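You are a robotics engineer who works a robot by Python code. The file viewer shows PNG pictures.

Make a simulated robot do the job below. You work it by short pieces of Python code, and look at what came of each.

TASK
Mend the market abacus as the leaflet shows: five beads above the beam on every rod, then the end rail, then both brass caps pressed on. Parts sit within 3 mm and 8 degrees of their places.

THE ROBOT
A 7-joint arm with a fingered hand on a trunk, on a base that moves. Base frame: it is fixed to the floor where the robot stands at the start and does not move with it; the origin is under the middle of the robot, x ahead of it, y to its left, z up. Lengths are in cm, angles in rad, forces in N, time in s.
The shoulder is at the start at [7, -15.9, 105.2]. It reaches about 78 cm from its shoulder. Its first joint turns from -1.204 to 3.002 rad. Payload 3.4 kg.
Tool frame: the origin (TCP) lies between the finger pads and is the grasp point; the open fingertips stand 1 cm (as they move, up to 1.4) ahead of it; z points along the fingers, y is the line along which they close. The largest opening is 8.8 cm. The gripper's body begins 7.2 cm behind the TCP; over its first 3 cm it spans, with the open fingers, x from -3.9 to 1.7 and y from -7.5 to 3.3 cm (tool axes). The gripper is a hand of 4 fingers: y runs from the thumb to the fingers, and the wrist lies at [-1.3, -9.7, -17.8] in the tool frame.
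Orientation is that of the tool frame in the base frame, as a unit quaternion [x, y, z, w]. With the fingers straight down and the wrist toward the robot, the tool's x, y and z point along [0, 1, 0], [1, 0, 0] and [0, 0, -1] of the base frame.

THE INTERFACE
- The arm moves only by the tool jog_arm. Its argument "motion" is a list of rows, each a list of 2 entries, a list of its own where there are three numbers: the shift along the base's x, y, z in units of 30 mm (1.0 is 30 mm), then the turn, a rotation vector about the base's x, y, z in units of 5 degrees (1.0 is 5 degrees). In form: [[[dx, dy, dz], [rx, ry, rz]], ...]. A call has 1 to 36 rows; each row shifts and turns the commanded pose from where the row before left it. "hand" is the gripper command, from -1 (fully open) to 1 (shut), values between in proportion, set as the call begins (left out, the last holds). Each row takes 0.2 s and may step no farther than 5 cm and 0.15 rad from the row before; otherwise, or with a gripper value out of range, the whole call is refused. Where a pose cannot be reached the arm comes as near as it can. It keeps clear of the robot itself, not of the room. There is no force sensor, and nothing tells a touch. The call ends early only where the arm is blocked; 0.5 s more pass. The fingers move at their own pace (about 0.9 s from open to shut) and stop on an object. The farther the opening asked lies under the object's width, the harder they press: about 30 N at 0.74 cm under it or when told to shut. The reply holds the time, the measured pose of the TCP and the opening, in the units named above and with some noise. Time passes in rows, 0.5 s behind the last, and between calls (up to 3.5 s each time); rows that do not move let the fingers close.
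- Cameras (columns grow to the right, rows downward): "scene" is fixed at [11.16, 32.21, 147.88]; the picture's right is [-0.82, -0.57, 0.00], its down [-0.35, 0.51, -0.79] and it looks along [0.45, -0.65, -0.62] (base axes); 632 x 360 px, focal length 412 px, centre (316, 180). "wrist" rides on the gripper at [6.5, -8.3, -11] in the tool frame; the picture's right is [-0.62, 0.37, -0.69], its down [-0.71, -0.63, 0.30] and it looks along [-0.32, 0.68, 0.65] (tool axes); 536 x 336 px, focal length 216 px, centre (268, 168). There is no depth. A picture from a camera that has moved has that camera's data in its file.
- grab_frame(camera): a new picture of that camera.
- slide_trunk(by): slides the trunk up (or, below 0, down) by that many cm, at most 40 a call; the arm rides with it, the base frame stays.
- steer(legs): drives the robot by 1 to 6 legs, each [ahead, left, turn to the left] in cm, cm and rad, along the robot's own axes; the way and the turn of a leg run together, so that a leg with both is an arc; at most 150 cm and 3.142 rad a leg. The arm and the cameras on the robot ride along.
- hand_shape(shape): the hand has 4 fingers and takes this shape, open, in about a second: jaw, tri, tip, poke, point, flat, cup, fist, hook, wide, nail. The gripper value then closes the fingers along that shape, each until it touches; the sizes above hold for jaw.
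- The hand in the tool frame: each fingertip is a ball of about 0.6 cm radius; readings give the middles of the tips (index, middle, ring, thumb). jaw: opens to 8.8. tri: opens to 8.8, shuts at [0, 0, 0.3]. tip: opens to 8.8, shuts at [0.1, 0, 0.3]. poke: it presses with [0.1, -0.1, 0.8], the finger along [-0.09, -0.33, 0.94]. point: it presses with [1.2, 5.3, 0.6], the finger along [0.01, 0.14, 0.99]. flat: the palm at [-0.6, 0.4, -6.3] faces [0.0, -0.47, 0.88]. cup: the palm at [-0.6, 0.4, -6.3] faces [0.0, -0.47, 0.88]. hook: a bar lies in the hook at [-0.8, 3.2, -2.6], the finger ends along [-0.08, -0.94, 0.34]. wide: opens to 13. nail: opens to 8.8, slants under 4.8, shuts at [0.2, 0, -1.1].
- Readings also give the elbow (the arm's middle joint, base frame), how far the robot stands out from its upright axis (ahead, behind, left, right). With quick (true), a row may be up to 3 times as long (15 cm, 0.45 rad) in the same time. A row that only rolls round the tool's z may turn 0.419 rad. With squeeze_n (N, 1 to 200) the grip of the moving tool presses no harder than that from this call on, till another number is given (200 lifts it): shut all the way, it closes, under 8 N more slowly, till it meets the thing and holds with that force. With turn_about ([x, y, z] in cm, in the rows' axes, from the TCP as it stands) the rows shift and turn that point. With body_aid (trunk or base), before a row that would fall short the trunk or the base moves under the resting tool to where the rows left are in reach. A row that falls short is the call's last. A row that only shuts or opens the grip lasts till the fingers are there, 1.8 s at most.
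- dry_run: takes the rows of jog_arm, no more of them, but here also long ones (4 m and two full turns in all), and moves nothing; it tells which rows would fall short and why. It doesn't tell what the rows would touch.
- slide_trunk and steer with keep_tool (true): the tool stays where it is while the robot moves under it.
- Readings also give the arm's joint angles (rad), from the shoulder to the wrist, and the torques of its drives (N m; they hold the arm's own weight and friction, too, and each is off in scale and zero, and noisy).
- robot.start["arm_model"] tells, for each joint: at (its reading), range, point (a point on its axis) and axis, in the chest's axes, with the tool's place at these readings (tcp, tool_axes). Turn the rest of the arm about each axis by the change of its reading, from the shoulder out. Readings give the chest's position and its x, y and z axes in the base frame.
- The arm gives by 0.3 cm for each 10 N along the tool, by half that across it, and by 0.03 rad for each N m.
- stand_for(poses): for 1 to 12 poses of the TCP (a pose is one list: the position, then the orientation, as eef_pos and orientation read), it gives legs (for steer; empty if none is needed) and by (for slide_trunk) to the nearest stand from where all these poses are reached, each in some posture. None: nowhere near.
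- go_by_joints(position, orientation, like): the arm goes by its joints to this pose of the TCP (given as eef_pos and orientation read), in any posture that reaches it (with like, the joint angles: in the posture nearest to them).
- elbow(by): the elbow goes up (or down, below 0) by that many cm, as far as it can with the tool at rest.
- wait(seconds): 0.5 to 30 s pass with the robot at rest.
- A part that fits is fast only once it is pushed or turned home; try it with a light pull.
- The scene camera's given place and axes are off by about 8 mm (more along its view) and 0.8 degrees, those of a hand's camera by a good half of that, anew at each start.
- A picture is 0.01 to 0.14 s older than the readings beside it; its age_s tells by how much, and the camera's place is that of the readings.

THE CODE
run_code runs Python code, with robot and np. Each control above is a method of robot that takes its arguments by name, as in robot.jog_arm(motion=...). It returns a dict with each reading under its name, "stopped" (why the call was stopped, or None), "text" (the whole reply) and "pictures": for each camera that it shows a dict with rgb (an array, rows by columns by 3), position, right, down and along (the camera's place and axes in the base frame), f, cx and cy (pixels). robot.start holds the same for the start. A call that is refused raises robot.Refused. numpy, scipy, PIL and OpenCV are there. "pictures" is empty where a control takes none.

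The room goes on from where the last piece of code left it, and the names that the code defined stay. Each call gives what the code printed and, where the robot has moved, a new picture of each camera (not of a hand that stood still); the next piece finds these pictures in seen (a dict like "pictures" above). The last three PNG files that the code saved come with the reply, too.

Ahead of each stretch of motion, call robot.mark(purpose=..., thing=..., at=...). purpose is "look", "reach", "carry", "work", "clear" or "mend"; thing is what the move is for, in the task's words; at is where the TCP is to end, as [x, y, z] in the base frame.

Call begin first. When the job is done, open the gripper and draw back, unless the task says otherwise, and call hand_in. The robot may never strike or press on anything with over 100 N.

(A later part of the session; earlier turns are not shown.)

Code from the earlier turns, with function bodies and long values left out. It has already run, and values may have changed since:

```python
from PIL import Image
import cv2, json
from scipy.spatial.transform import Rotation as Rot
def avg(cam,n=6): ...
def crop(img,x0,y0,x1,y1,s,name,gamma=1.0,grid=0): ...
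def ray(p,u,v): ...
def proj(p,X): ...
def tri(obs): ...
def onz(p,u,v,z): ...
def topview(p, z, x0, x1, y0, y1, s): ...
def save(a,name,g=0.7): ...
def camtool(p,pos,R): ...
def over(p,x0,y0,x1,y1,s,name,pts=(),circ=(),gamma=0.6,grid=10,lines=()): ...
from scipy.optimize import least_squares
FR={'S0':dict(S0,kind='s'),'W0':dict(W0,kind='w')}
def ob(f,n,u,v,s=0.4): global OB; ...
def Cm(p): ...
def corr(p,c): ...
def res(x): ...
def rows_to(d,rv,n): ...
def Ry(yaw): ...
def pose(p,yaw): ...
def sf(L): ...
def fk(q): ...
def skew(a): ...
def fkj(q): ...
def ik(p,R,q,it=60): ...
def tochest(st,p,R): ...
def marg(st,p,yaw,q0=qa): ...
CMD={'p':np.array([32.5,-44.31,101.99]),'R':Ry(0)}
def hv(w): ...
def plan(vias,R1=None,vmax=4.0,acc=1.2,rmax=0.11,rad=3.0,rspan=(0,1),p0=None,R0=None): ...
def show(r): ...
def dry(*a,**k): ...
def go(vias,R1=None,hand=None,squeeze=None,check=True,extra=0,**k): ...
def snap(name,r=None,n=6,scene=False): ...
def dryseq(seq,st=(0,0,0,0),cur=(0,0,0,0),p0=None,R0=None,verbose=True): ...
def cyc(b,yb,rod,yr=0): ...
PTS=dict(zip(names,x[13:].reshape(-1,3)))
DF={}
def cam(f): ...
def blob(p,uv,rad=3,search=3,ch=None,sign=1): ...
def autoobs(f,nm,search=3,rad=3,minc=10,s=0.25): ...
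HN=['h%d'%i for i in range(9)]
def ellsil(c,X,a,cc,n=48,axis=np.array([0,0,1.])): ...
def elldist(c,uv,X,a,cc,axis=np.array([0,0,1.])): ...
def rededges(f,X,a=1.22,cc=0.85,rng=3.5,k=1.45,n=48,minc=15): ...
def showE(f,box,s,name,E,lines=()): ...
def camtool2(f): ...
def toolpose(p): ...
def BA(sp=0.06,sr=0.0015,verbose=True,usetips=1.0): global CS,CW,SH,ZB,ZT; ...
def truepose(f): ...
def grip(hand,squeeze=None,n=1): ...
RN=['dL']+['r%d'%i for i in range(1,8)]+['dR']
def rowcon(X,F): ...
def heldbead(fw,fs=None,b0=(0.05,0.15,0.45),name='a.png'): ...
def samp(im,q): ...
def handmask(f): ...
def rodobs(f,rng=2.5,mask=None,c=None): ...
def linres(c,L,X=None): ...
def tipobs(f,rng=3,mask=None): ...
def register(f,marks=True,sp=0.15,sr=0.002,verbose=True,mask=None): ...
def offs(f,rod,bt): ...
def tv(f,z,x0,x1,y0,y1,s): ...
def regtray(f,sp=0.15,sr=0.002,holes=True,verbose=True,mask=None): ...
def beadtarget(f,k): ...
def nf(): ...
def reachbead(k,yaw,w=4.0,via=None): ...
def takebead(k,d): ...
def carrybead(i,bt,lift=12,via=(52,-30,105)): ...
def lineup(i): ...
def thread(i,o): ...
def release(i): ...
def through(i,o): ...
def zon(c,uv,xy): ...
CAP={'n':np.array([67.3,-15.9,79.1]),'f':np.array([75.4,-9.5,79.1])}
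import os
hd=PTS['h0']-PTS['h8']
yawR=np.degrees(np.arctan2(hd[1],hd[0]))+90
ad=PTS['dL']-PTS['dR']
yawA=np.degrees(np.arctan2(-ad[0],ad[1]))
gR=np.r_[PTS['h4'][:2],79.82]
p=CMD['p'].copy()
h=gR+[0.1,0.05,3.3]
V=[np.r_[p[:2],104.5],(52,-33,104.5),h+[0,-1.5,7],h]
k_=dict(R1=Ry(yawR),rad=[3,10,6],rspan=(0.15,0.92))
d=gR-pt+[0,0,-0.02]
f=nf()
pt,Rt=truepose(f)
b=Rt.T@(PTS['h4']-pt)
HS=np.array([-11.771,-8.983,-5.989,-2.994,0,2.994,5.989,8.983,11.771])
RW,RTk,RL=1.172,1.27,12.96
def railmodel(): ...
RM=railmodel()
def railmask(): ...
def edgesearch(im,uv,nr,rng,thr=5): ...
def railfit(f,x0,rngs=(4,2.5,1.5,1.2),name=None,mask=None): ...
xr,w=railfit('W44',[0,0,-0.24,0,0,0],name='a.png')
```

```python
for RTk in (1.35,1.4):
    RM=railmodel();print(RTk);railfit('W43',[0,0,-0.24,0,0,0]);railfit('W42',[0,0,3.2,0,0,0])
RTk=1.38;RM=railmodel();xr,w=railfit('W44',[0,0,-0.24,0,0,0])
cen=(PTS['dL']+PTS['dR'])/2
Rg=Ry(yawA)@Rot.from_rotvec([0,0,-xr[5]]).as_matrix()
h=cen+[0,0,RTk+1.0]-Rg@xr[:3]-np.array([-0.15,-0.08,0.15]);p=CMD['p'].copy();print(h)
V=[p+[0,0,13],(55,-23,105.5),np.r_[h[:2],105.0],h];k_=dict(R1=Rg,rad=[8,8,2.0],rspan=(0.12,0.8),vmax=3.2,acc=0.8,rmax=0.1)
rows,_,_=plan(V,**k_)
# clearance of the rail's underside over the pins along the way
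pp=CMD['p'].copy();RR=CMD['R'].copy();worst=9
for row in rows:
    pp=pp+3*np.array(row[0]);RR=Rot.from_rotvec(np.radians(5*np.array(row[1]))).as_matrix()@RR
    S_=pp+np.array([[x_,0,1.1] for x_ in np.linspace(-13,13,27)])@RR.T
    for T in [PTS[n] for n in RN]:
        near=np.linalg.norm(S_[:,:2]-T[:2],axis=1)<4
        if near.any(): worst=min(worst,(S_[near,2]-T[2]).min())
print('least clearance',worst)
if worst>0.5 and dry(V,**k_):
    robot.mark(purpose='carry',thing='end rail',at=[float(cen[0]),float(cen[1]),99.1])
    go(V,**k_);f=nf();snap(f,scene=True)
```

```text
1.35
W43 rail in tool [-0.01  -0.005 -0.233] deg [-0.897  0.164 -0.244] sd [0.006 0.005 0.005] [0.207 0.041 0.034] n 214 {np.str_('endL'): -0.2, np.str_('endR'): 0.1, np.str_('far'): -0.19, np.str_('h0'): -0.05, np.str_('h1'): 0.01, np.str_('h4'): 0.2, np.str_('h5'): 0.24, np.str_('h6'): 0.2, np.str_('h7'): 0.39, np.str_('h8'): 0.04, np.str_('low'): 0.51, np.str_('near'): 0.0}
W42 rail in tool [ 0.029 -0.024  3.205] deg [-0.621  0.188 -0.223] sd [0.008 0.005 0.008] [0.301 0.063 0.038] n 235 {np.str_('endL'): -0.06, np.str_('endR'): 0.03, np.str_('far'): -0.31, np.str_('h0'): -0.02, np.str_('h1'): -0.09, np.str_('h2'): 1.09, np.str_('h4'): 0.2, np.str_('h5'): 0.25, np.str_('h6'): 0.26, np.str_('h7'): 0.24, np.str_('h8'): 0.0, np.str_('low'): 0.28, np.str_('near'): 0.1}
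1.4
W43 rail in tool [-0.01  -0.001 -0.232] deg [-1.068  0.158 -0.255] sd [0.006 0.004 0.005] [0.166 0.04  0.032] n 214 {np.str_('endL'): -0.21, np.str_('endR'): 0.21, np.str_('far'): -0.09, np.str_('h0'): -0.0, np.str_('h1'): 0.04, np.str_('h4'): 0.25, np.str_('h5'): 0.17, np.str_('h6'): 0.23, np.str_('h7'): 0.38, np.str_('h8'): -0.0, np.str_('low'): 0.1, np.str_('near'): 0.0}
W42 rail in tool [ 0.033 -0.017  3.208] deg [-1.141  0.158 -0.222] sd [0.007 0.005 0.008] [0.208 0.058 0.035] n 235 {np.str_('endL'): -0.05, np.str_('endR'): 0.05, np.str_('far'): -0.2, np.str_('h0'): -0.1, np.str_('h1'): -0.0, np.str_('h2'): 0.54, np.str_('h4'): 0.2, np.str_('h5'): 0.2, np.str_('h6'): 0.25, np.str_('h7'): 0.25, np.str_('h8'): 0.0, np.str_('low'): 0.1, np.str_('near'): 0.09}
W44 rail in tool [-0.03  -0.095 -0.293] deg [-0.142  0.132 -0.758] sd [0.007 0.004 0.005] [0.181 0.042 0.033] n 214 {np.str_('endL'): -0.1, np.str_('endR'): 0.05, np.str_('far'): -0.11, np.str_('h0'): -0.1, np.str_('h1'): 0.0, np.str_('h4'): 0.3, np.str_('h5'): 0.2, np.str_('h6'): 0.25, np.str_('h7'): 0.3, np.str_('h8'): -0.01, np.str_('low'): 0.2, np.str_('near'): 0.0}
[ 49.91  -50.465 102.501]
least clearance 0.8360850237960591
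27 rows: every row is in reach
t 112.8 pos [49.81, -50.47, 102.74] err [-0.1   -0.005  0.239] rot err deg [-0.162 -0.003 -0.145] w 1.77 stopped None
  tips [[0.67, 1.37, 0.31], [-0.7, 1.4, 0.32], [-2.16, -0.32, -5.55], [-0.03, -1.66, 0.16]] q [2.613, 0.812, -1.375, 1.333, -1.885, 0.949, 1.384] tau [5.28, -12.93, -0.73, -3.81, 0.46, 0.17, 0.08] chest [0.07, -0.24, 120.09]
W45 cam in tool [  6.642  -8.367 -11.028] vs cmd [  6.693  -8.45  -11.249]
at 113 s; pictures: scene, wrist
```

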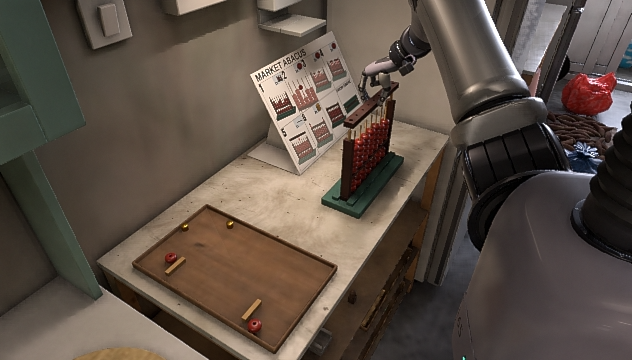

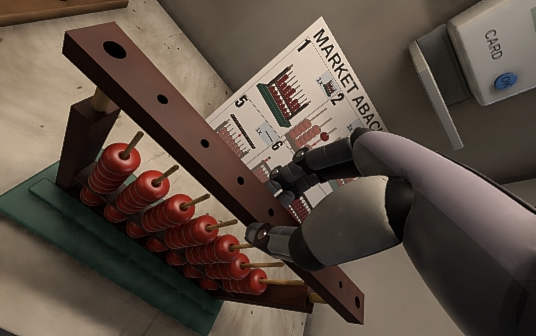

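```python
RTk=1.4;RM=railmodel()
def railcheck(f,x0):
    x,w=railfit(f,x0)
    m=handmask(f);c=cam(f)
    hull=cv2.convexHull(proj(c,w([(a,b,z) for a in(-RL,RL) for b in(-RW,RW) for z in(0,RTk)])).astype(np.int32));m2=np.zeros_like(m);cv2.fillPoly(m2,[hull],1);m|=cv2.dilate(m2,np.ones((7,7),np.uint8))
    L,T,M=register(f,mask=m)
    x,w=railfit(f,x,name='a.png')
    oL=w([HS[8],0,RTk])-PTS['dL'];oR=w([HS[0],0,RTk])-PTS['dR'];up=w([0,0,0])-w([0,0,1])
    pt,Rt=truepose(f);print('true-cmd',pt-CMD['p'],np.degrees(Rot.from_matrix(Rt@CMD['R'].T).as_rotvec()));print('under-side hole minus pin top: L',oL,'R',oR,'up',up)
    Ls=[[PTS[n]+[0,0,0],PTS[n]-[0,0,2.5]] for n in RN]
    showE(f,(40,40,400,336),3,'b.png',[[l[2] for l in L],list(T.values())],Ls)
    s='S'+f[1:]
    if s in FR:
        over(cam(s),335,75,405,150,13,'c.png',lines=[w(q) for q in ([(RL,RW,0),(-RL,RW,0),(-RL,-RW,0),(RL,-RW,0),(RL,RW,0)],[(RL,RW,0),(RL,RW,RTk),(RL,-RW,RTk),(-RL,-RW,RTk),(-RL,-RW,0)])],pts=[PTS[n] for n in RN],gamma=0.7)
    return x,oL,oR,up
xr,oL,oR,up=railcheck(f,xr)
```

```text
W45 rail in tool [-0.05  -0.116 -0.256] deg [-0.548  1.036 -0.749] sd [0.006 0.004 0.005] [0.16  0.037 0.03 ] n 215 {np.str_('endL'): -0.11, np.str_('endR'): 0.13, np.str_('far'): -0.0, np.str_('h0'): -0.09, np.str_('h1'): -0.0, np.str_('h4'): 0.2, np.str_('h5'): 0.15, np.str_('h6'): 0.14, np.str_('h7'): 0.25, np.str_('h8'): -0.1, np.str_('low'): -0.01, np.str_('near'): 0.1}
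W45 DF [-0.043 -0.046 -0.013] [ 0.078 -0.012 -0.072] lines {'r1': (5, 0.19), 'r2': (5, -0.1), 'r3': (5, -0.15), 'r4': (4, -0.15), 'r5': (2, 0.23), 'r6': (4, 0.1), 'r7': (4, 0.2)}
  tips {} marks {'t1': [-0.0, -0.0], 't2': [0.0, -0.0], 't8': [0.2, 0.4], 't9': [-0.2, -0.1], 't10': [-0.2, -0.1], 't14': [0.1, -0.2], 't15': [-0.1, 0.1]}
W45 rail in tool [-0.05  -0.116 -0.256] deg [-0.546  1.035 -0.748] sd [0.006 0.004 0.005] [0.161 0.038 0.031] n 215 {np.str_('endL'): -0.11, np.str_('endR'): 0.15, np.str_('far'): 0.0, np.str_('h0'): -0.1, np.str_('h1'): -0.0, np.str_('h4'): 0.2, np.str_('h5'): 0.19, np.str_('h6'): 0.14, np.str_('h7'): 0.25, np.str_('h8'): -0.1, np.str_('low'): -0.0, np.str_('near'): 0.1}
true-cmd [-0.251  0.034  0.154] [-0.121 -0.066  0.029]
under-side hole minus pin top: L [-0.113  0.114  1.134] R [-0.103  0.118  0.762] up [-0.01  -0.016  1.   ]
at 113 s; pictures: a.png, b.png, c.png
```

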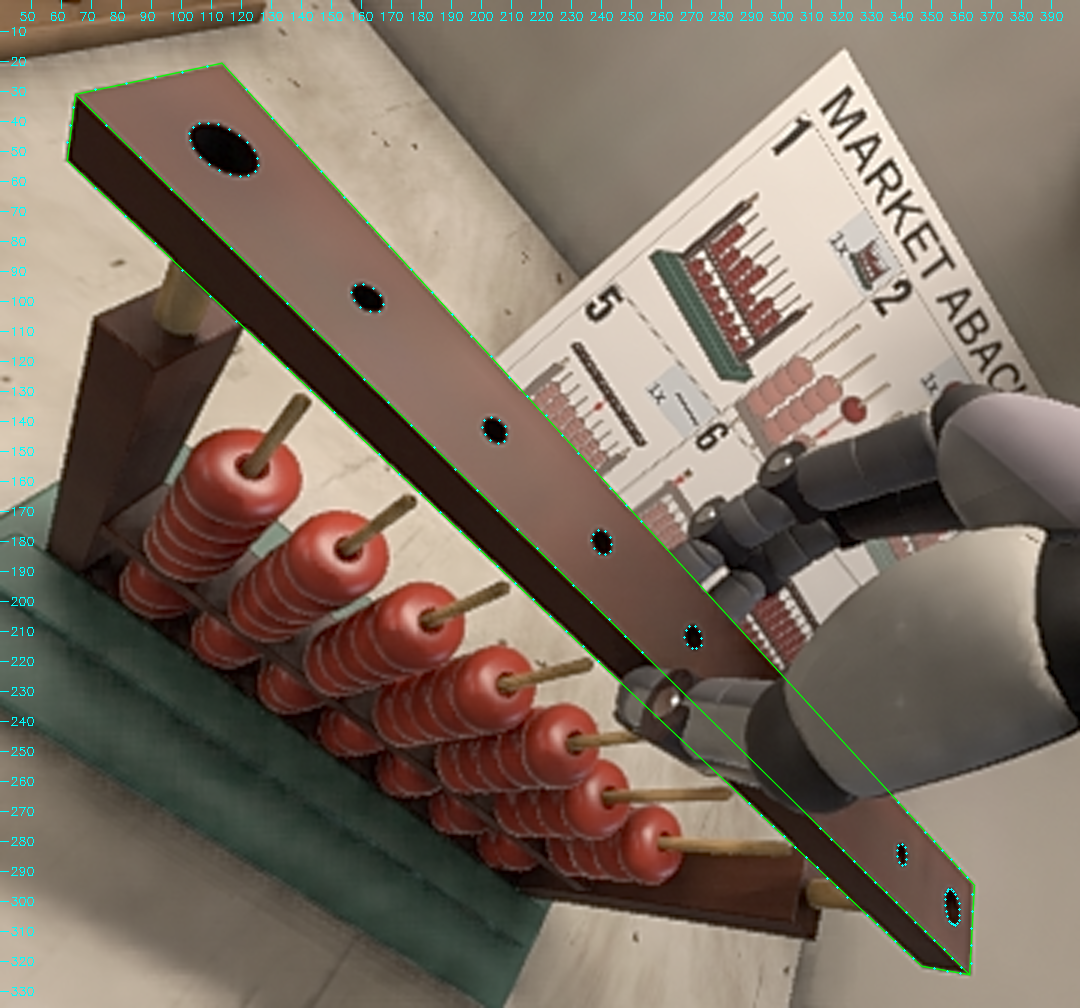

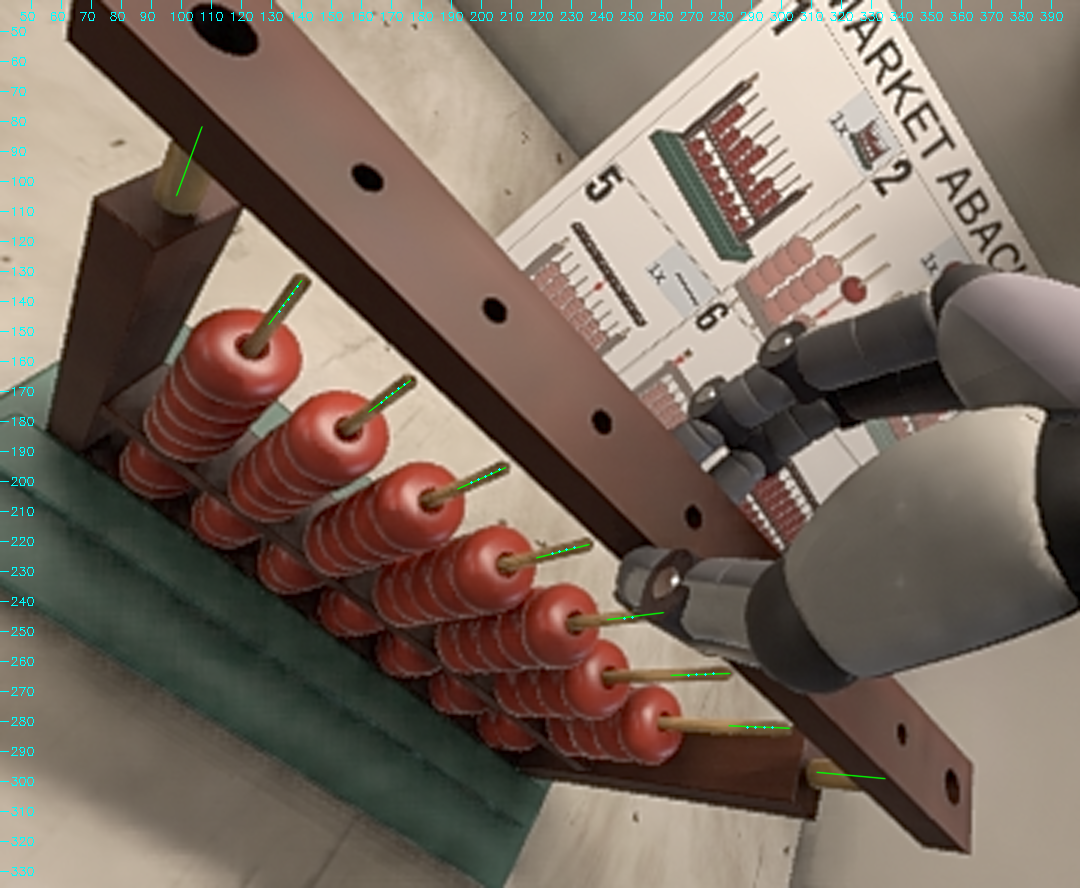

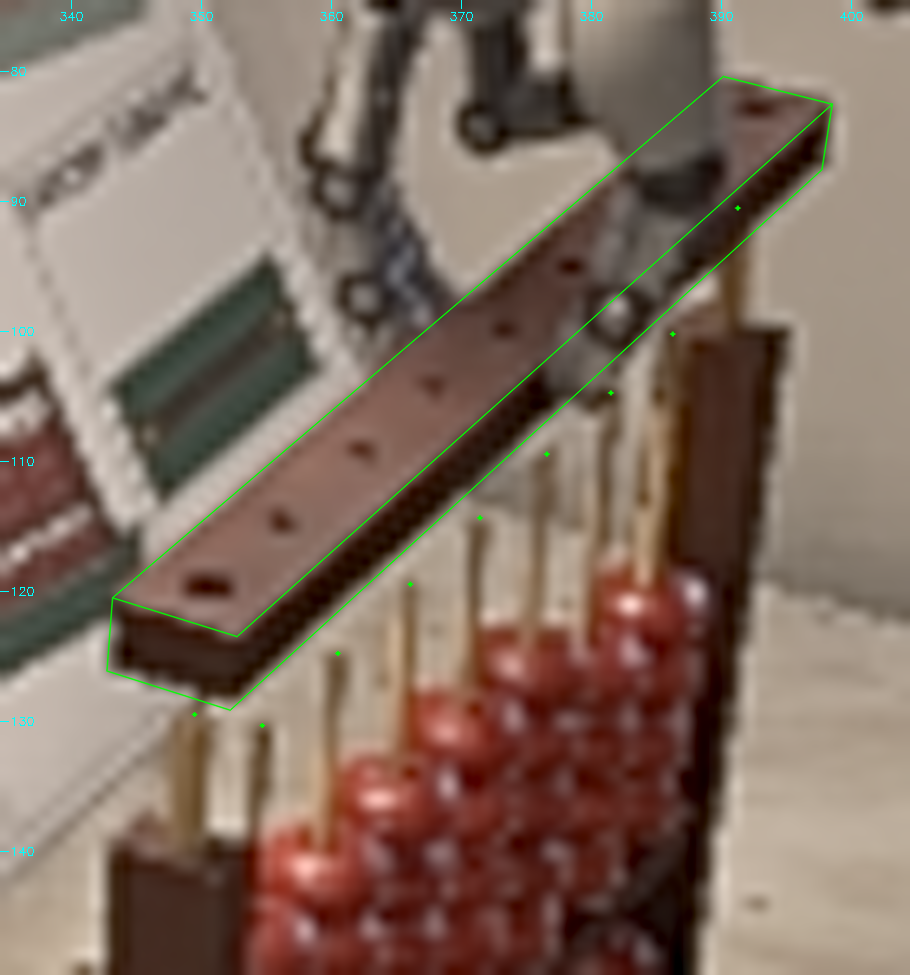

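```python
def scenecheck(f,x):
    pt,Rt=truepose(f);s='S'+f[1:];c=cam(s);out=[]
    for i in (8,7,6,5,0):
        X=pt+Rt@(Rot.from_rotvec(x[3:]).as_matrix()@np.array([HS[i],0,0])+x[:3]);uv=proj(c,X);b=blob(FR[s],uv,2,1)
        if b is not None: out.append((i,np.round(b[0]-uv,2).tolist()))
    print('scene holes, seen minus model',out)
scenecheck(f,xr)
def railcorr(oL,oR,gap,gain=1.0):
    m=(oL+oR)/2;dd=(oL-oR)/23.54
    rv=np.array([-dd[2]+np.radians(0.1),0,dd[0]])*gain
    return np.array([-m[0]*gain,-m[1]*gain,gap-m[2]]),Rot.from_rotvec(rv).as_matrix()@CMD['R']
d,Rn=railcorr(oL,oR,0.3,0.9);print(d,np.degrees(Rot.from_matrix(Rn@CMD['R'].T).as_rotvec()))
go([CMD['p']+d],R1=Rn,vmax=0.4,acc=0.3);f=nf();snap(f,scene=True)
xr,oL,oR,up=railcheck(f,xr);scenecheck(f,xr)
```

```text
scene holes, seen minus model [(8, [-0.02, -0.24]), (7, [-0.07, -0.2]), (6, [0.41, -0.1]), (5, [0.01, -0.3]), (0, [0.59, -1.26])]
[ 0.097 -0.105 -0.648] [-0.723  0.    -0.022]
t 113.8 pos [49.86, -50.57, 102.07] err [-0.147 -0.     0.217] rot err deg [-0.008  0.068 -0.123] w 1.77 stopped None
  tips [[0.67, 1.37, 0.31], [-0.7, 1.4, 0.32], [-2.16, -0.32, -5.55], [-0.03, -1.66, 0.16]] q [2.602, 0.82, -1.361, 1.332, -1.88, 0.93, 1.372] tau [4.68, -12.13, -0.5, -3.9, 0.57, 0.1, -0.03] chest [0.07, -0.24, 120.09]
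W46 cam in tool [  6.51   -8.335 -11.22 ] vs cmd [  6.531  -8.455 -11.447]
W46 rail in tool [-0.049 -0.115 -0.255] deg [-0.615  1.032 -0.737] sd [0.006 0.004 0.005] [0.163 0.037 0.03 ] n 214 {np.str_('endL'): -0.14, np.str_('endR'): 0.15, np.str_('far'): 0.0, np.str_('h0'): -0.05, np.str_('h1'): -0.0, np.str_('h4'): 0.2, np.str_('h5'): 0.19, np.str_('h6'): 0.15, np.str_('h7'): 0.25, np.str_('h8'): -0.05, np.str_('low'): 0.01, np.str_('near'): 0.1}
W46 DF [-0.16  -0.182  0.068] [ 0.034 -0.03  -0.064] lines {'r1': (4, 0.15), 'r2': (4, -0.06), 'r3': (4, -0.13), 'r4': (4, -0.13), 'r5': (1, -0.18), 'r6': (3, 0.12), 'r7': (4, 0.24)}
  tips {} marks {'t1': [0.0, 0.0], 't2': [0.0, 0.0], 't8': [0.1, 0.2], 't9': [-0.1, -0.2], 't10': [-0.4, -0.2], 't14': [0.0, -0.1], 't15': [0.2, 0.3]}
W46 rail in tool [-0.049 -0.113 -0.257] deg [-0.612  1.033 -0.738] sd [0.006 0.004 0.005] [0.163 0.037 0.03 ] n 214 {np.str_('endL'): -0.14, np.str_('endR'): 0.16, np.str_('far'): -0.0, np.str_('h0'): -0.05, np.str_('h1'): -0.0, np.str_('h4'): 0.2, np.str_('h5'): 0.2, np.str_('h6'): 0.15, np.str_('h7'): 0.25, np.str_('h8'): -0.05, np.str_('low'): 0.0, np.str_('near'): 0.1}
true-cmd [-0.179  0.037  0.234] [-0.086  0.083  0.09 ]
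under-side hole minus pin top: L [0.052 0.    0.426] R [0.073 0.002 0.336] up [-0.009 -0.004  1.   ]
scene holes, seen minus model [(8, [0.08, -0.11]), (7, [0.12, -0.33]), (6, [-0.0, -0.15]), (5, [-0.14, -0.51]), (0, [1.01, -0.43])]
at 114 s; pictures: scene, wrist, a.png, b.png, c.png
```

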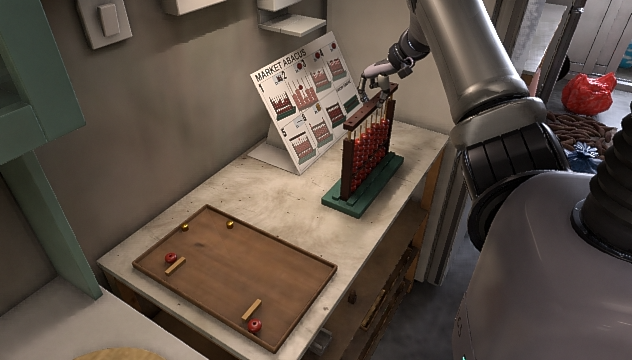

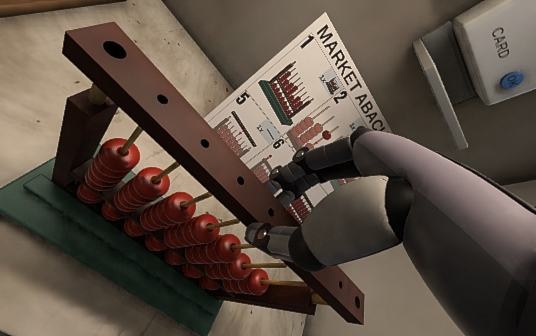

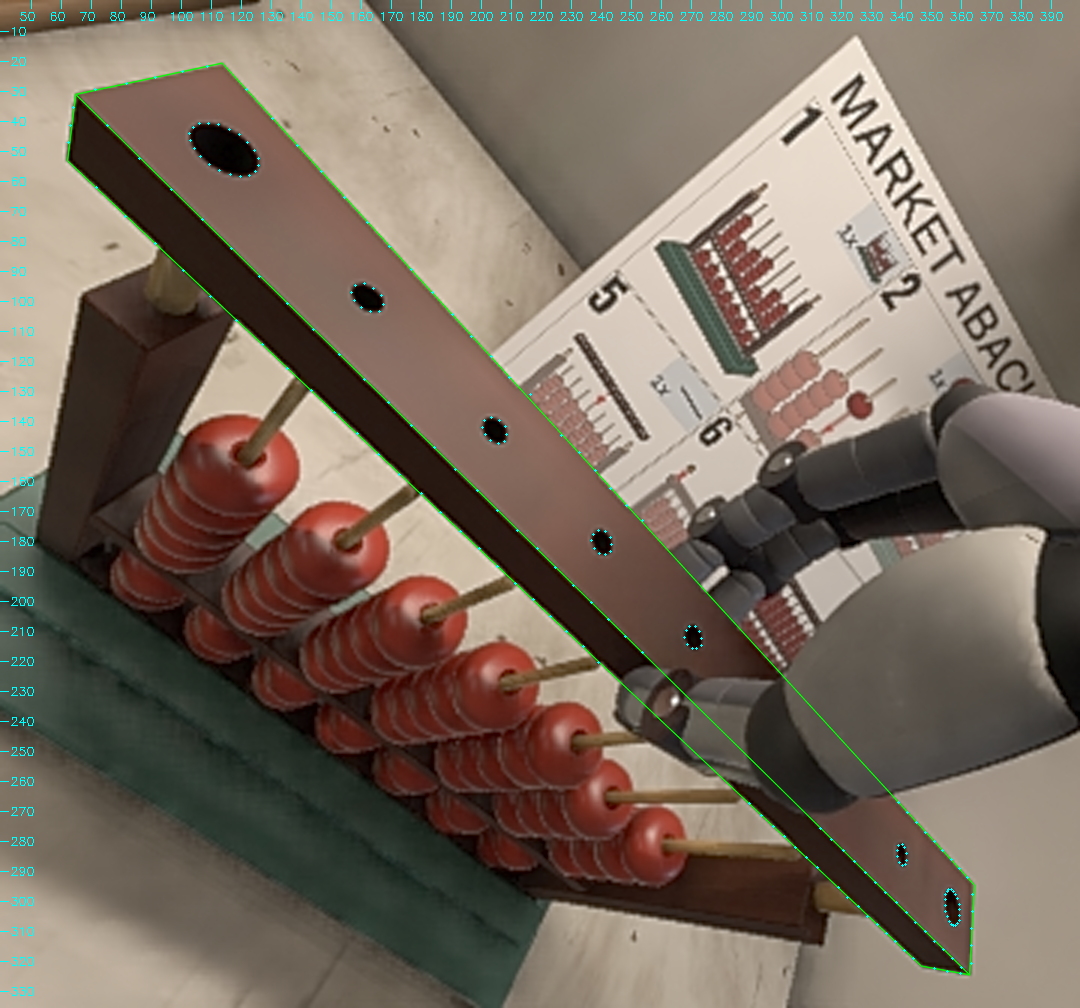

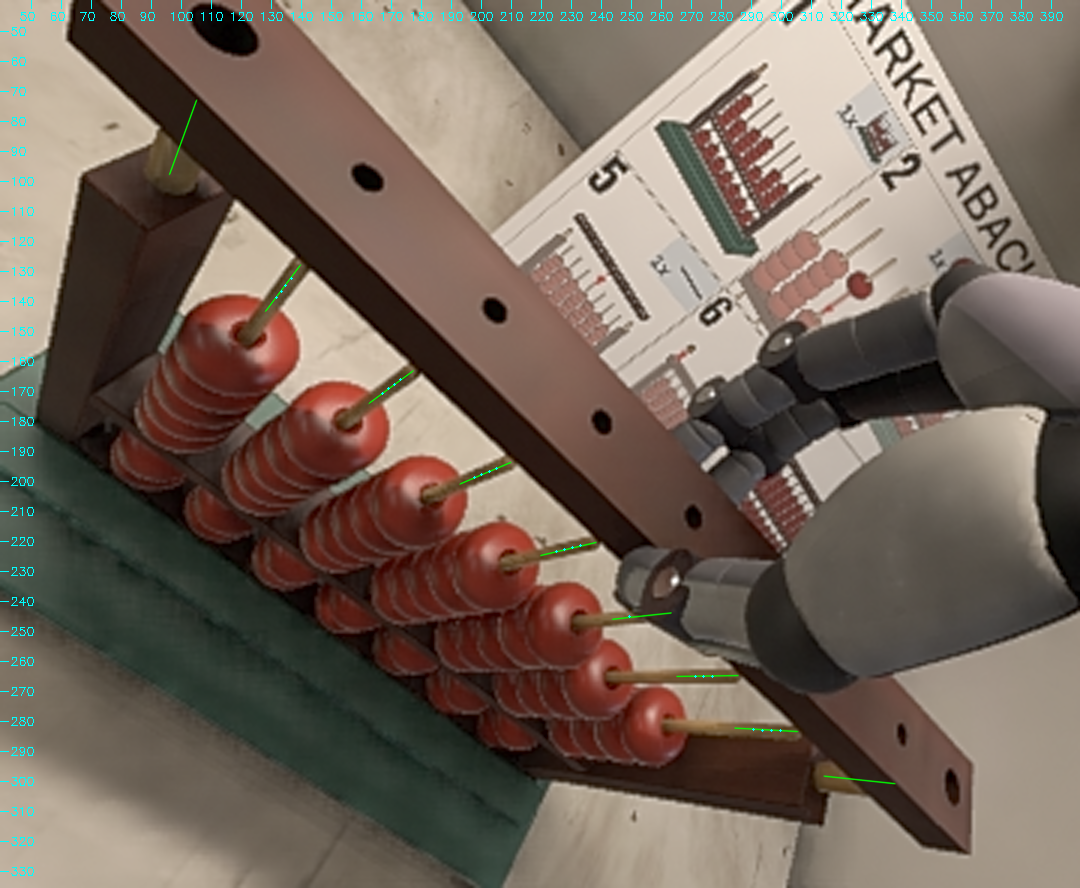

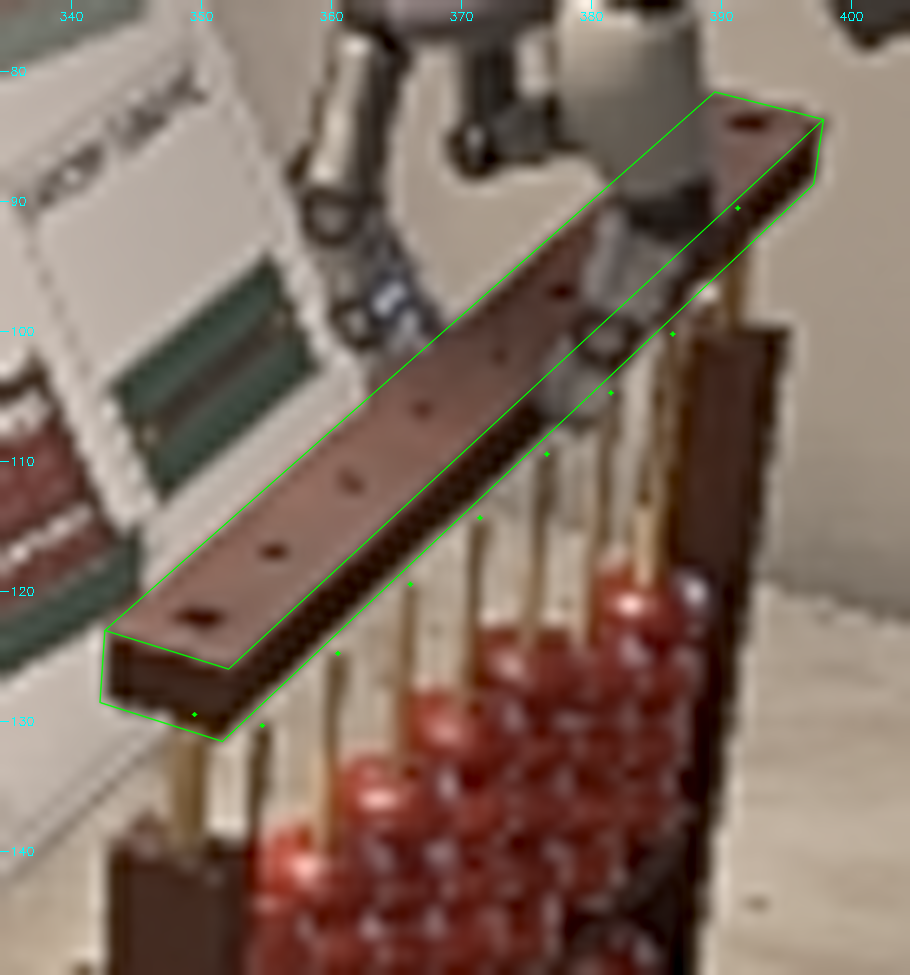

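```python
p=CMD['p'];go([p+[-0.04,0,-0.2],p+[-0.04,0,-1.75]],vmax=0.4,acc=0.25,rad=0.1);f=nf();snap(f,scene=True)
xr,oL,oR,up=railcheck(f,xr)
```

```text
t 115.3 pos [49.8, -50.6, 100.25] err [-0.167 -0.03   0.147] rot err deg [-0.008  0.068 -0.123] w 1.77 stopped None
  tips [[0.67, 1.37, 0.31], [-0.7, 1.4, 0.32], [-2.16, -0.32, -5.55], [-0.03, -1.66, 0.16]] q [2.588, 0.855, -1.33, 1.328, -1.862, 0.902, 1.337] tau [4.98, -12.3, -0.8, -4.17, 0.51, 0.21, 0.01] chest [0.07, -0.24, 120.09]
W47 cam in tool [  6.645  -8.121 -11.062] vs cmd [  6.637  -8.261 -11.218]
W47 rail in tool [-0.048 -0.116 -0.251] deg [-0.636  0.997 -0.569] sd [0.006 0.004 0.005] [0.16  0.04  0.033] n 202 {np.str_('endL'): -0.14, np.str_('endR'): -0.0, np.str_('far'): -0.01, np.str_('h0'): -0.07, np.str_('h1'): 0.02, np.str_('h4'): 0.2, np.str_('h5'): 0.1, np.str_('h6'): 0.15, np.str_('h7'): 0.3, np.str_('h8'): 0.01, np.str_('low'): 0.0, np.str_('near'): 0.0}
W47 DF [-0.074 -0.071 -0.107] [ 0.09  -0.044 -0.01 ] lines {}
  tips {} marks {'t2': [-0.0, -0.1], 't6': [0.2, 0.3], 't8': [0.2, 0.4], 't9': [-0.1, -0.2], 't10': [-0.2, -0.2], 't14': [0.0, -0.0], 't15': [-0.0, 0.1]}
W47 rail in tool [-0.049 -0.116 -0.251] deg [-0.644  0.993 -0.565] sd [0.006 0.004 0.005] [0.16  0.04  0.033] n 202 {np.str_('endL'): -0.15, np.str_('endR'): -0.01, np.str_('far'): -0.0, np.str_('h0'): -0.07, np.str_('h1'): 0.02, np.str_('h4'): 0.19, np.str_('h5'): 0.1, np.str_('h6'): 0.16, np.str_('h7'): 0.3, np.str_('h8'): 0.0, np.str_('low'): -0.0, np.str_('near'): -0.01}
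true-cmd [-0.155  0.053  0.146] [-0.088  0.079 -0.005]
under-side hole minus pin top: L [ 0.089  0.018 -1.427] R [ 0.     0.015 -1.501] up [-0.009 -0.004  1.   ]
at 115 s; pictures: scene, wrist, a.png, b.png, c.png
```

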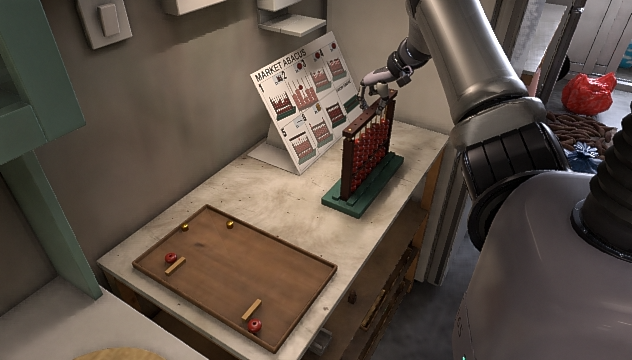

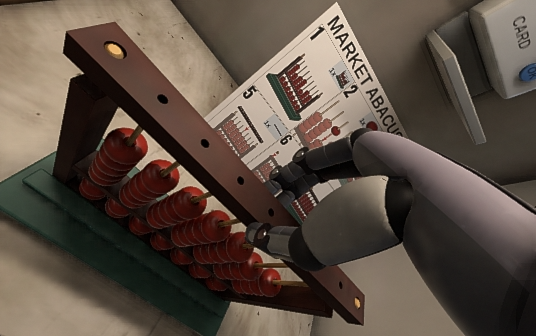

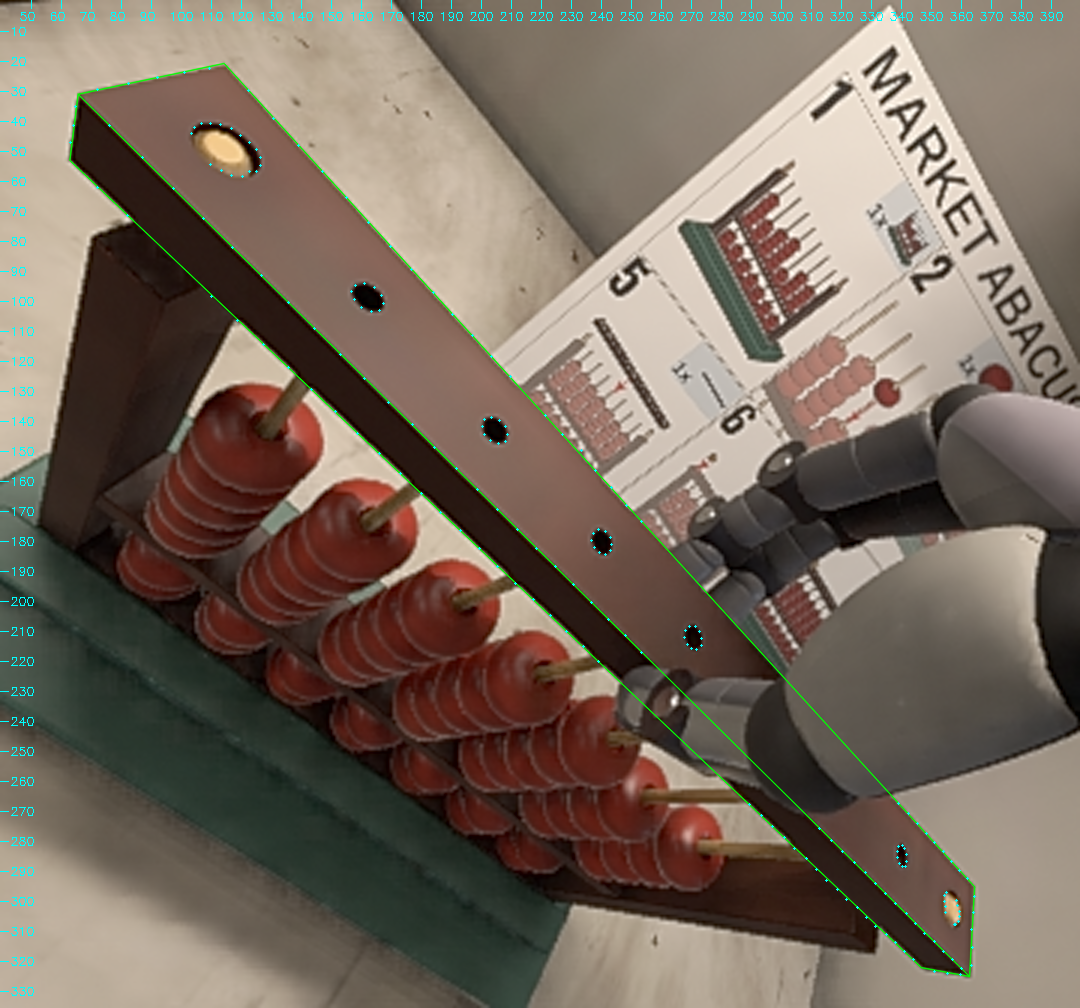

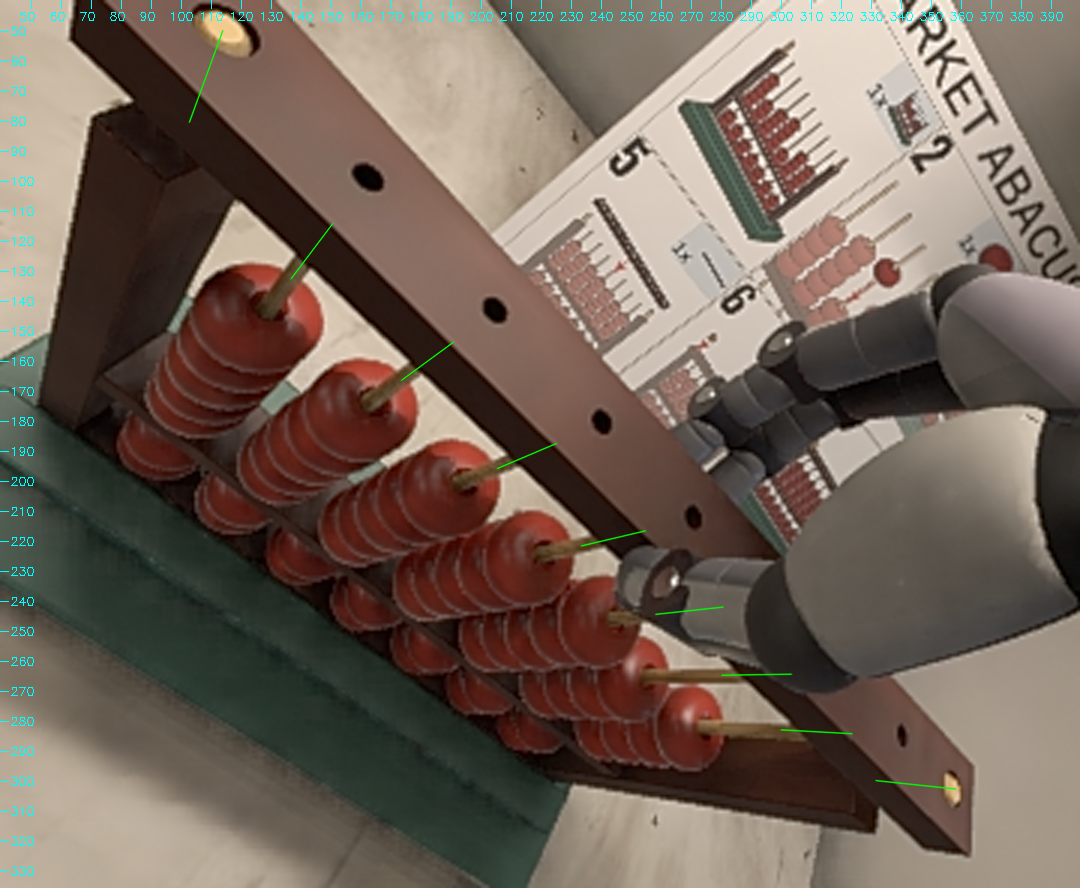

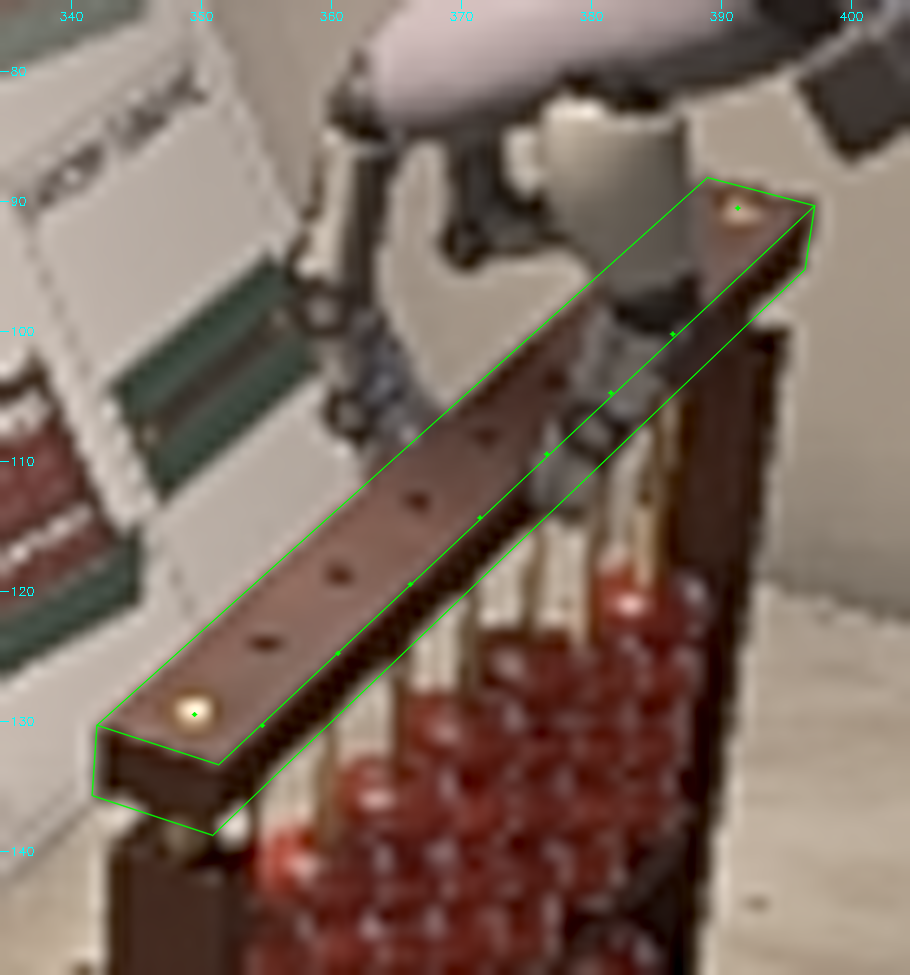

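```python
robot.mark(purpose='work',thing='end rail',at=[float(cen[0]),float(cen[1]),99.1])
p=CMD['p'];go([p+[-0.03,0,-1.45]],vmax=0.35,acc=0.25);f=nf();snap(f,scene=True)
xr,oL,oR,up=railcheck(f,xr)
crop(FR[f]['rgb'],50,10,190,150,7,'a.png',0.5);crop(FR[f]['rgb'],290,255,390,336,9,'b.png',0.5);
```

```text
t 116.6 pos [49.83, -50.45, 99.12] err [-0.107  0.12   0.467] rot err deg [-0.005 -0.094 -0.122] w 1.77 stopped None
  tips [[0.67, 1.37, 0.31], [-0.7, 1.4, 0.32], [-2.16, -0.32, -5.55], [-0.03, -1.66, 0.16]] q [2.578, 0.883, -1.311, 1.323, -1.848, 0.885, 1.312] tau [3.75, -10.43, -0.5, -2.96, 0.13, 0.04, -0.02] chest [0.04, -0.2, 120.06]
W48 cam in tool [  6.517  -8.143 -11.034] vs cmd [  6.653  -8.25  -11.488]
W48 rail in tool [-0.048 -0.138 -0.292] deg [-1.323  0.954 -0.51 ] sd [0.007 0.005 0.006] [0.175 0.044 0.034] n 191 {np.str_('endL'): -0.26, np.str_('endR'): 0.05, np.str_('far'): -0.0, np.str_('h0'): 0.1, np.str_('h1'): 0.05, np.str_('h4'): 0.1, np.str_('h5'): 0.1, np.str_('h6'): 0.2, np.str_('h7'): 0.3, np.str_('h8'): 0.02, np.str_('low'): 0.1, np.str_('near'): 0.02}
W48 DF [-0.065  0.019 -0.186] [ 0.042 -0.087 -0.065] lines {}
  tips {'dR': [-0.2, -0.0]} marks {'t2': [-0.0, -0.1], 't6': [0.1, 0.2], 't7': [-0.3, -0.1], 't8': [0.1, 0.2], 't9': [-0.0, -0.2], 't10': [0.1, 0.0], 't14': [0.1, -0.1], 't15': [0.1, 0.1]}
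W48 rail in tool [-0.049 -0.137 -0.291] deg [-1.338  0.951 -0.511] sd [0.007 0.005 0.006] [0.174 0.044 0.034] n 191 {np.str_('endL'): -0.25, np.str_('endR'): 0.05, np.str_('far'): 0.0, np.str_('h0'): 0.09, np.str_('h1'): 0.09, np.str_('h4'): 0.1, np.str_('h5'): 0.1, np.str_('h6'): 0.21, np.str_('h7'): 0.3, np.str_('h8'): -0.0, np.str_('low'): 0.1, np.str_('near'): 0.09}
true-cmd [-0.232  0.016  0.467] [-0.167  0.003  0.03 ]
under-side hole minus pin top: L [-0.018 -0.021 -2.541] R [-0.112 -0.024 -2.563] up [-0.023 -0.002  1.   ]
at 117 s; pictures: scene, wrist, c.png, a.png, b.png
```

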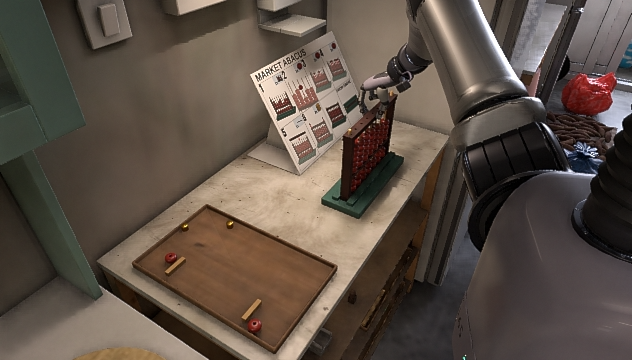

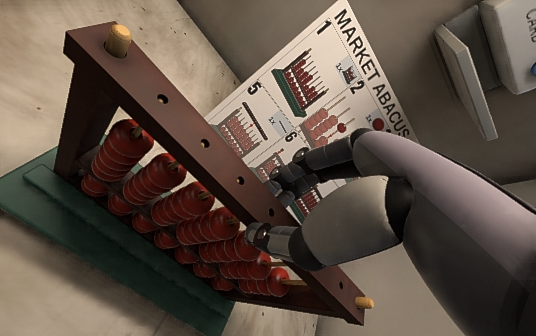

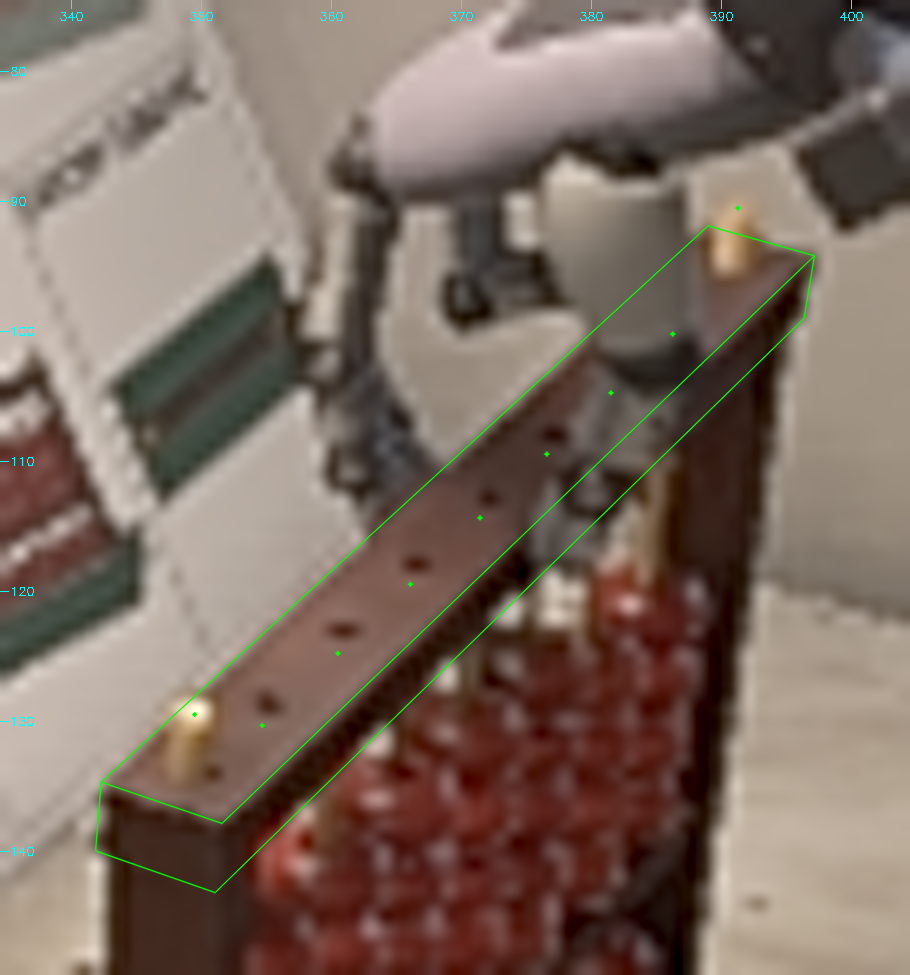

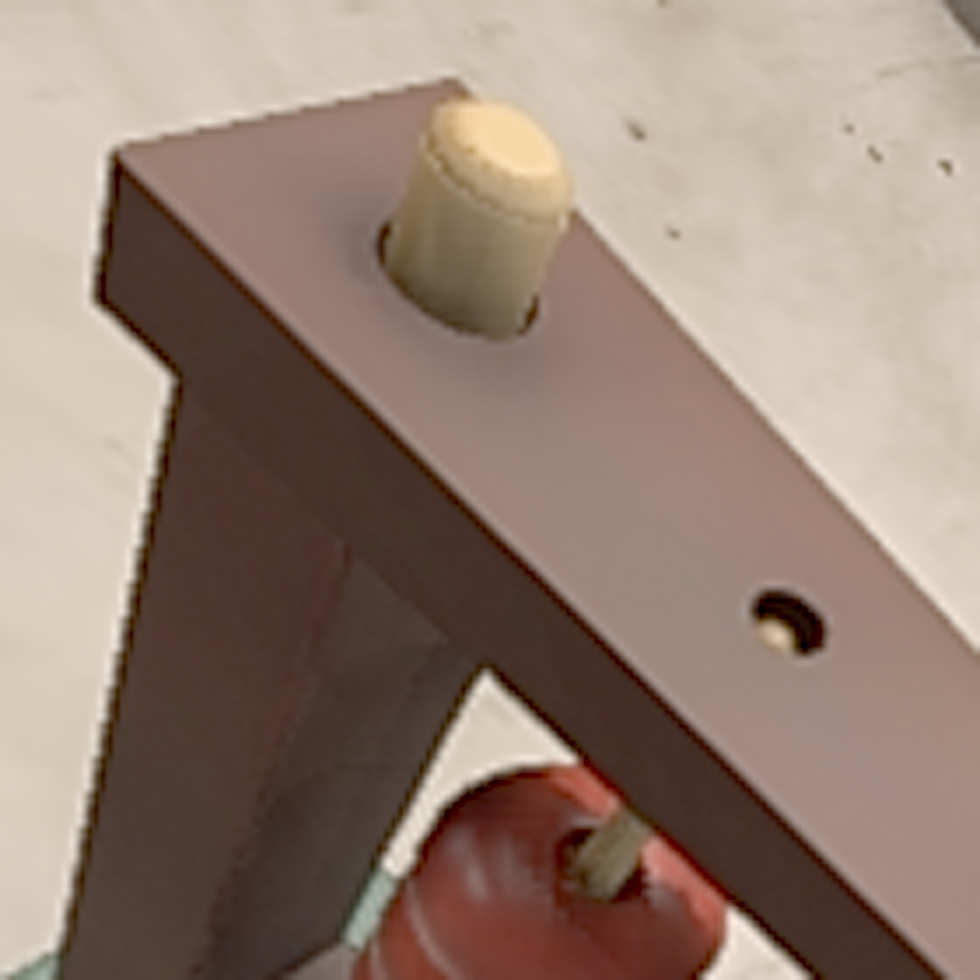

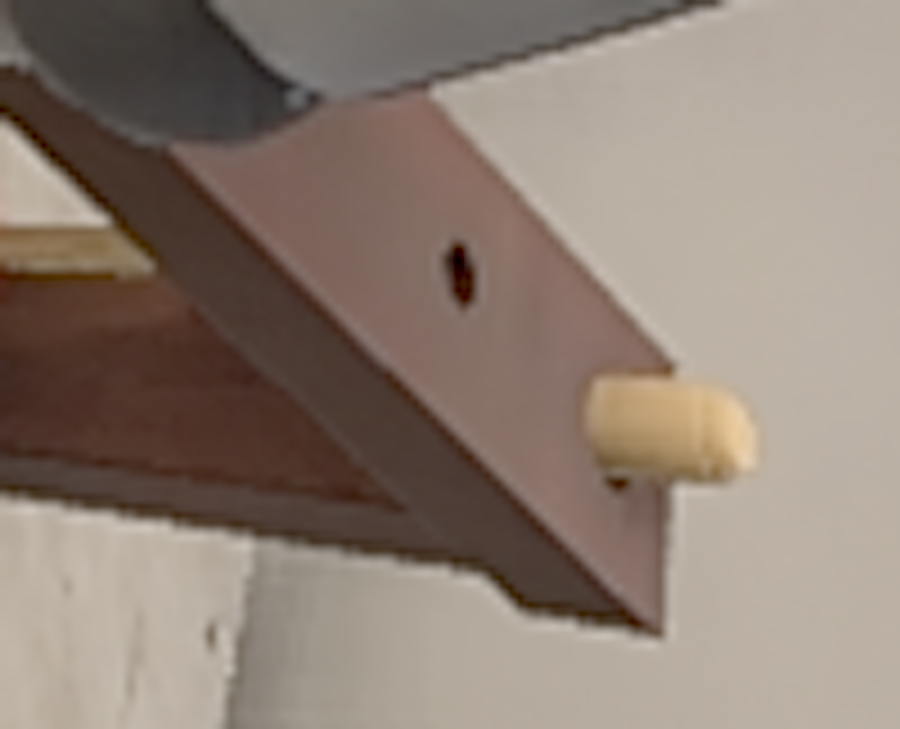

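```python
robot.mark(purpose='clear',thing='end rail',at=[float(a) for a in CMD['p']+[0,0,6]])
grip(hv(4.0));f=nf();snap(f,scene=True);DF[f]=DF['W48'].copy()
xr,oL,oR,up=railcheck(f,xr)
def grid(items,half,s,name,gamma=0.6,fn=None):
    rowsI=[]
    for rowit in items:
        row=[]
        for f_,X in rowit:
            c=cam(f_);uv=proj(c,X);u,v=int(uv[0]),int(uv[1]);c2=dict(c);c2['rgb']=np.pad(FR[f_]['rgb'],((100,100),(100,100),(0,0)));c2['cx']+=100;c2['cy']+=100
            a=over(c2,u+100-half,v+100-half,u+100+half,v+100+half,s,name,gamma=gamma,grid=0,lines=fn(c,X) if fn else ())
            cv2.putText(a,'%s %d %d'%(f_,u-half,v-half),(2,12),0,0.45,(0,255,255),1);row.append(a)
        rowsI.append(np.hstack(row))
    Image.fromarray(np.vstack(rowsI)).save(name)
grid([[('W42',CAP['f']),('W43',CAP['f']),('W36',CAP['f'])],[('W42',CAP['n']),('W31',CAP['n']),('W11',CAP['n'])]],22,10,'a.png')
os.remove('b.png');os.remove('c.png')
```

```text
t 118.0 pos [49.86, -50.62, 98.82] err [-0.077 -0.05   0.167] rot err deg [-0.008  0.068 -0.123] w 3.95 stopped None
  tips [[0.69, 2.65, 0.37], [-0.7, 2.62, 0.3], [-2.13, -0.65, -4.71], [-0.02, -2.62, 0.15]] q [2.576, 0.887, -1.307, 1.323, -1.848, 0.881, 1.309] tau [5.48, -12.81, -0.74, -3.65, 0.41, 0.18, 0.05] chest [0.09, -0.25, 120.05]
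W49 cam in tool [  6.651  -8.311 -11.092] vs cmd [  6.62   -8.362 -11.268]
W49 rail in tool [-0.018 -0.118 -0.596] deg [-1.33   0.893 -0.532] sd [0.006 0.005 0.006] [0.162 0.041 0.033] n 198 {np.str_('endL'): -0.2, np.str_('endR'): 0.12, np.str_('far'): -0.0, np.str_('h0'): 0.01, np.str_('h1'): 0.0, np.str_('h4'): 0.09, np.str_('h5'): 0.14, np.str_('h6'): 0.2, np.str_('h7'): 0.3, np.str_('h8'): 0.11, np.str_('low'): 0.05, np.str_('near'): 0.09}
W49 DF [-0.063 -0.009 -0.055] [ 0.037 -0.072 -0.05 ] lines {}
  tips {'dR': [-0.1, -0.0]} marks {'t2': [-0.1, -0.0], 't6': [0.1, 0.1], 't7': [-0.2, -0.1], 't8': [0.2, 0.3], 't9': [-0.0, -0.1], 't14': [0.1, -0.2], 't15': [0.0, 0.0]}
W49 rail in tool [-0.017 -0.117 -0.596] deg [-1.32   0.892 -0.531] sd [0.006 0.005 0.006] [0.163 0.041 0.033] n 198 {np.str_('endL'): -0.19, np.str_('endR'): 0.11, np.str_('far'): -0.01, np.str_('h0'): 0.0, np.str_('h1'): 0.0, np.str_('h4'): 0.09, np.str_('h5'): 0.15, np.str_('h6'): 0.2, np.str_('h7'): 0.31, np.str_('h8'): 0.11, np.str_('low'): 0.09, np.str_('near'): 0.09}
true-cmd [-0.248 -0.03   0.151] [-0.091  0.082  0.036]
under-side hole minus pin top: L [-0.022 -0.031 -2.548] R [-0.105 -0.033 -2.578] up [-0.021 -0.002  1.   ]
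at 118 s; pictures: scene, wrist, a.png
```

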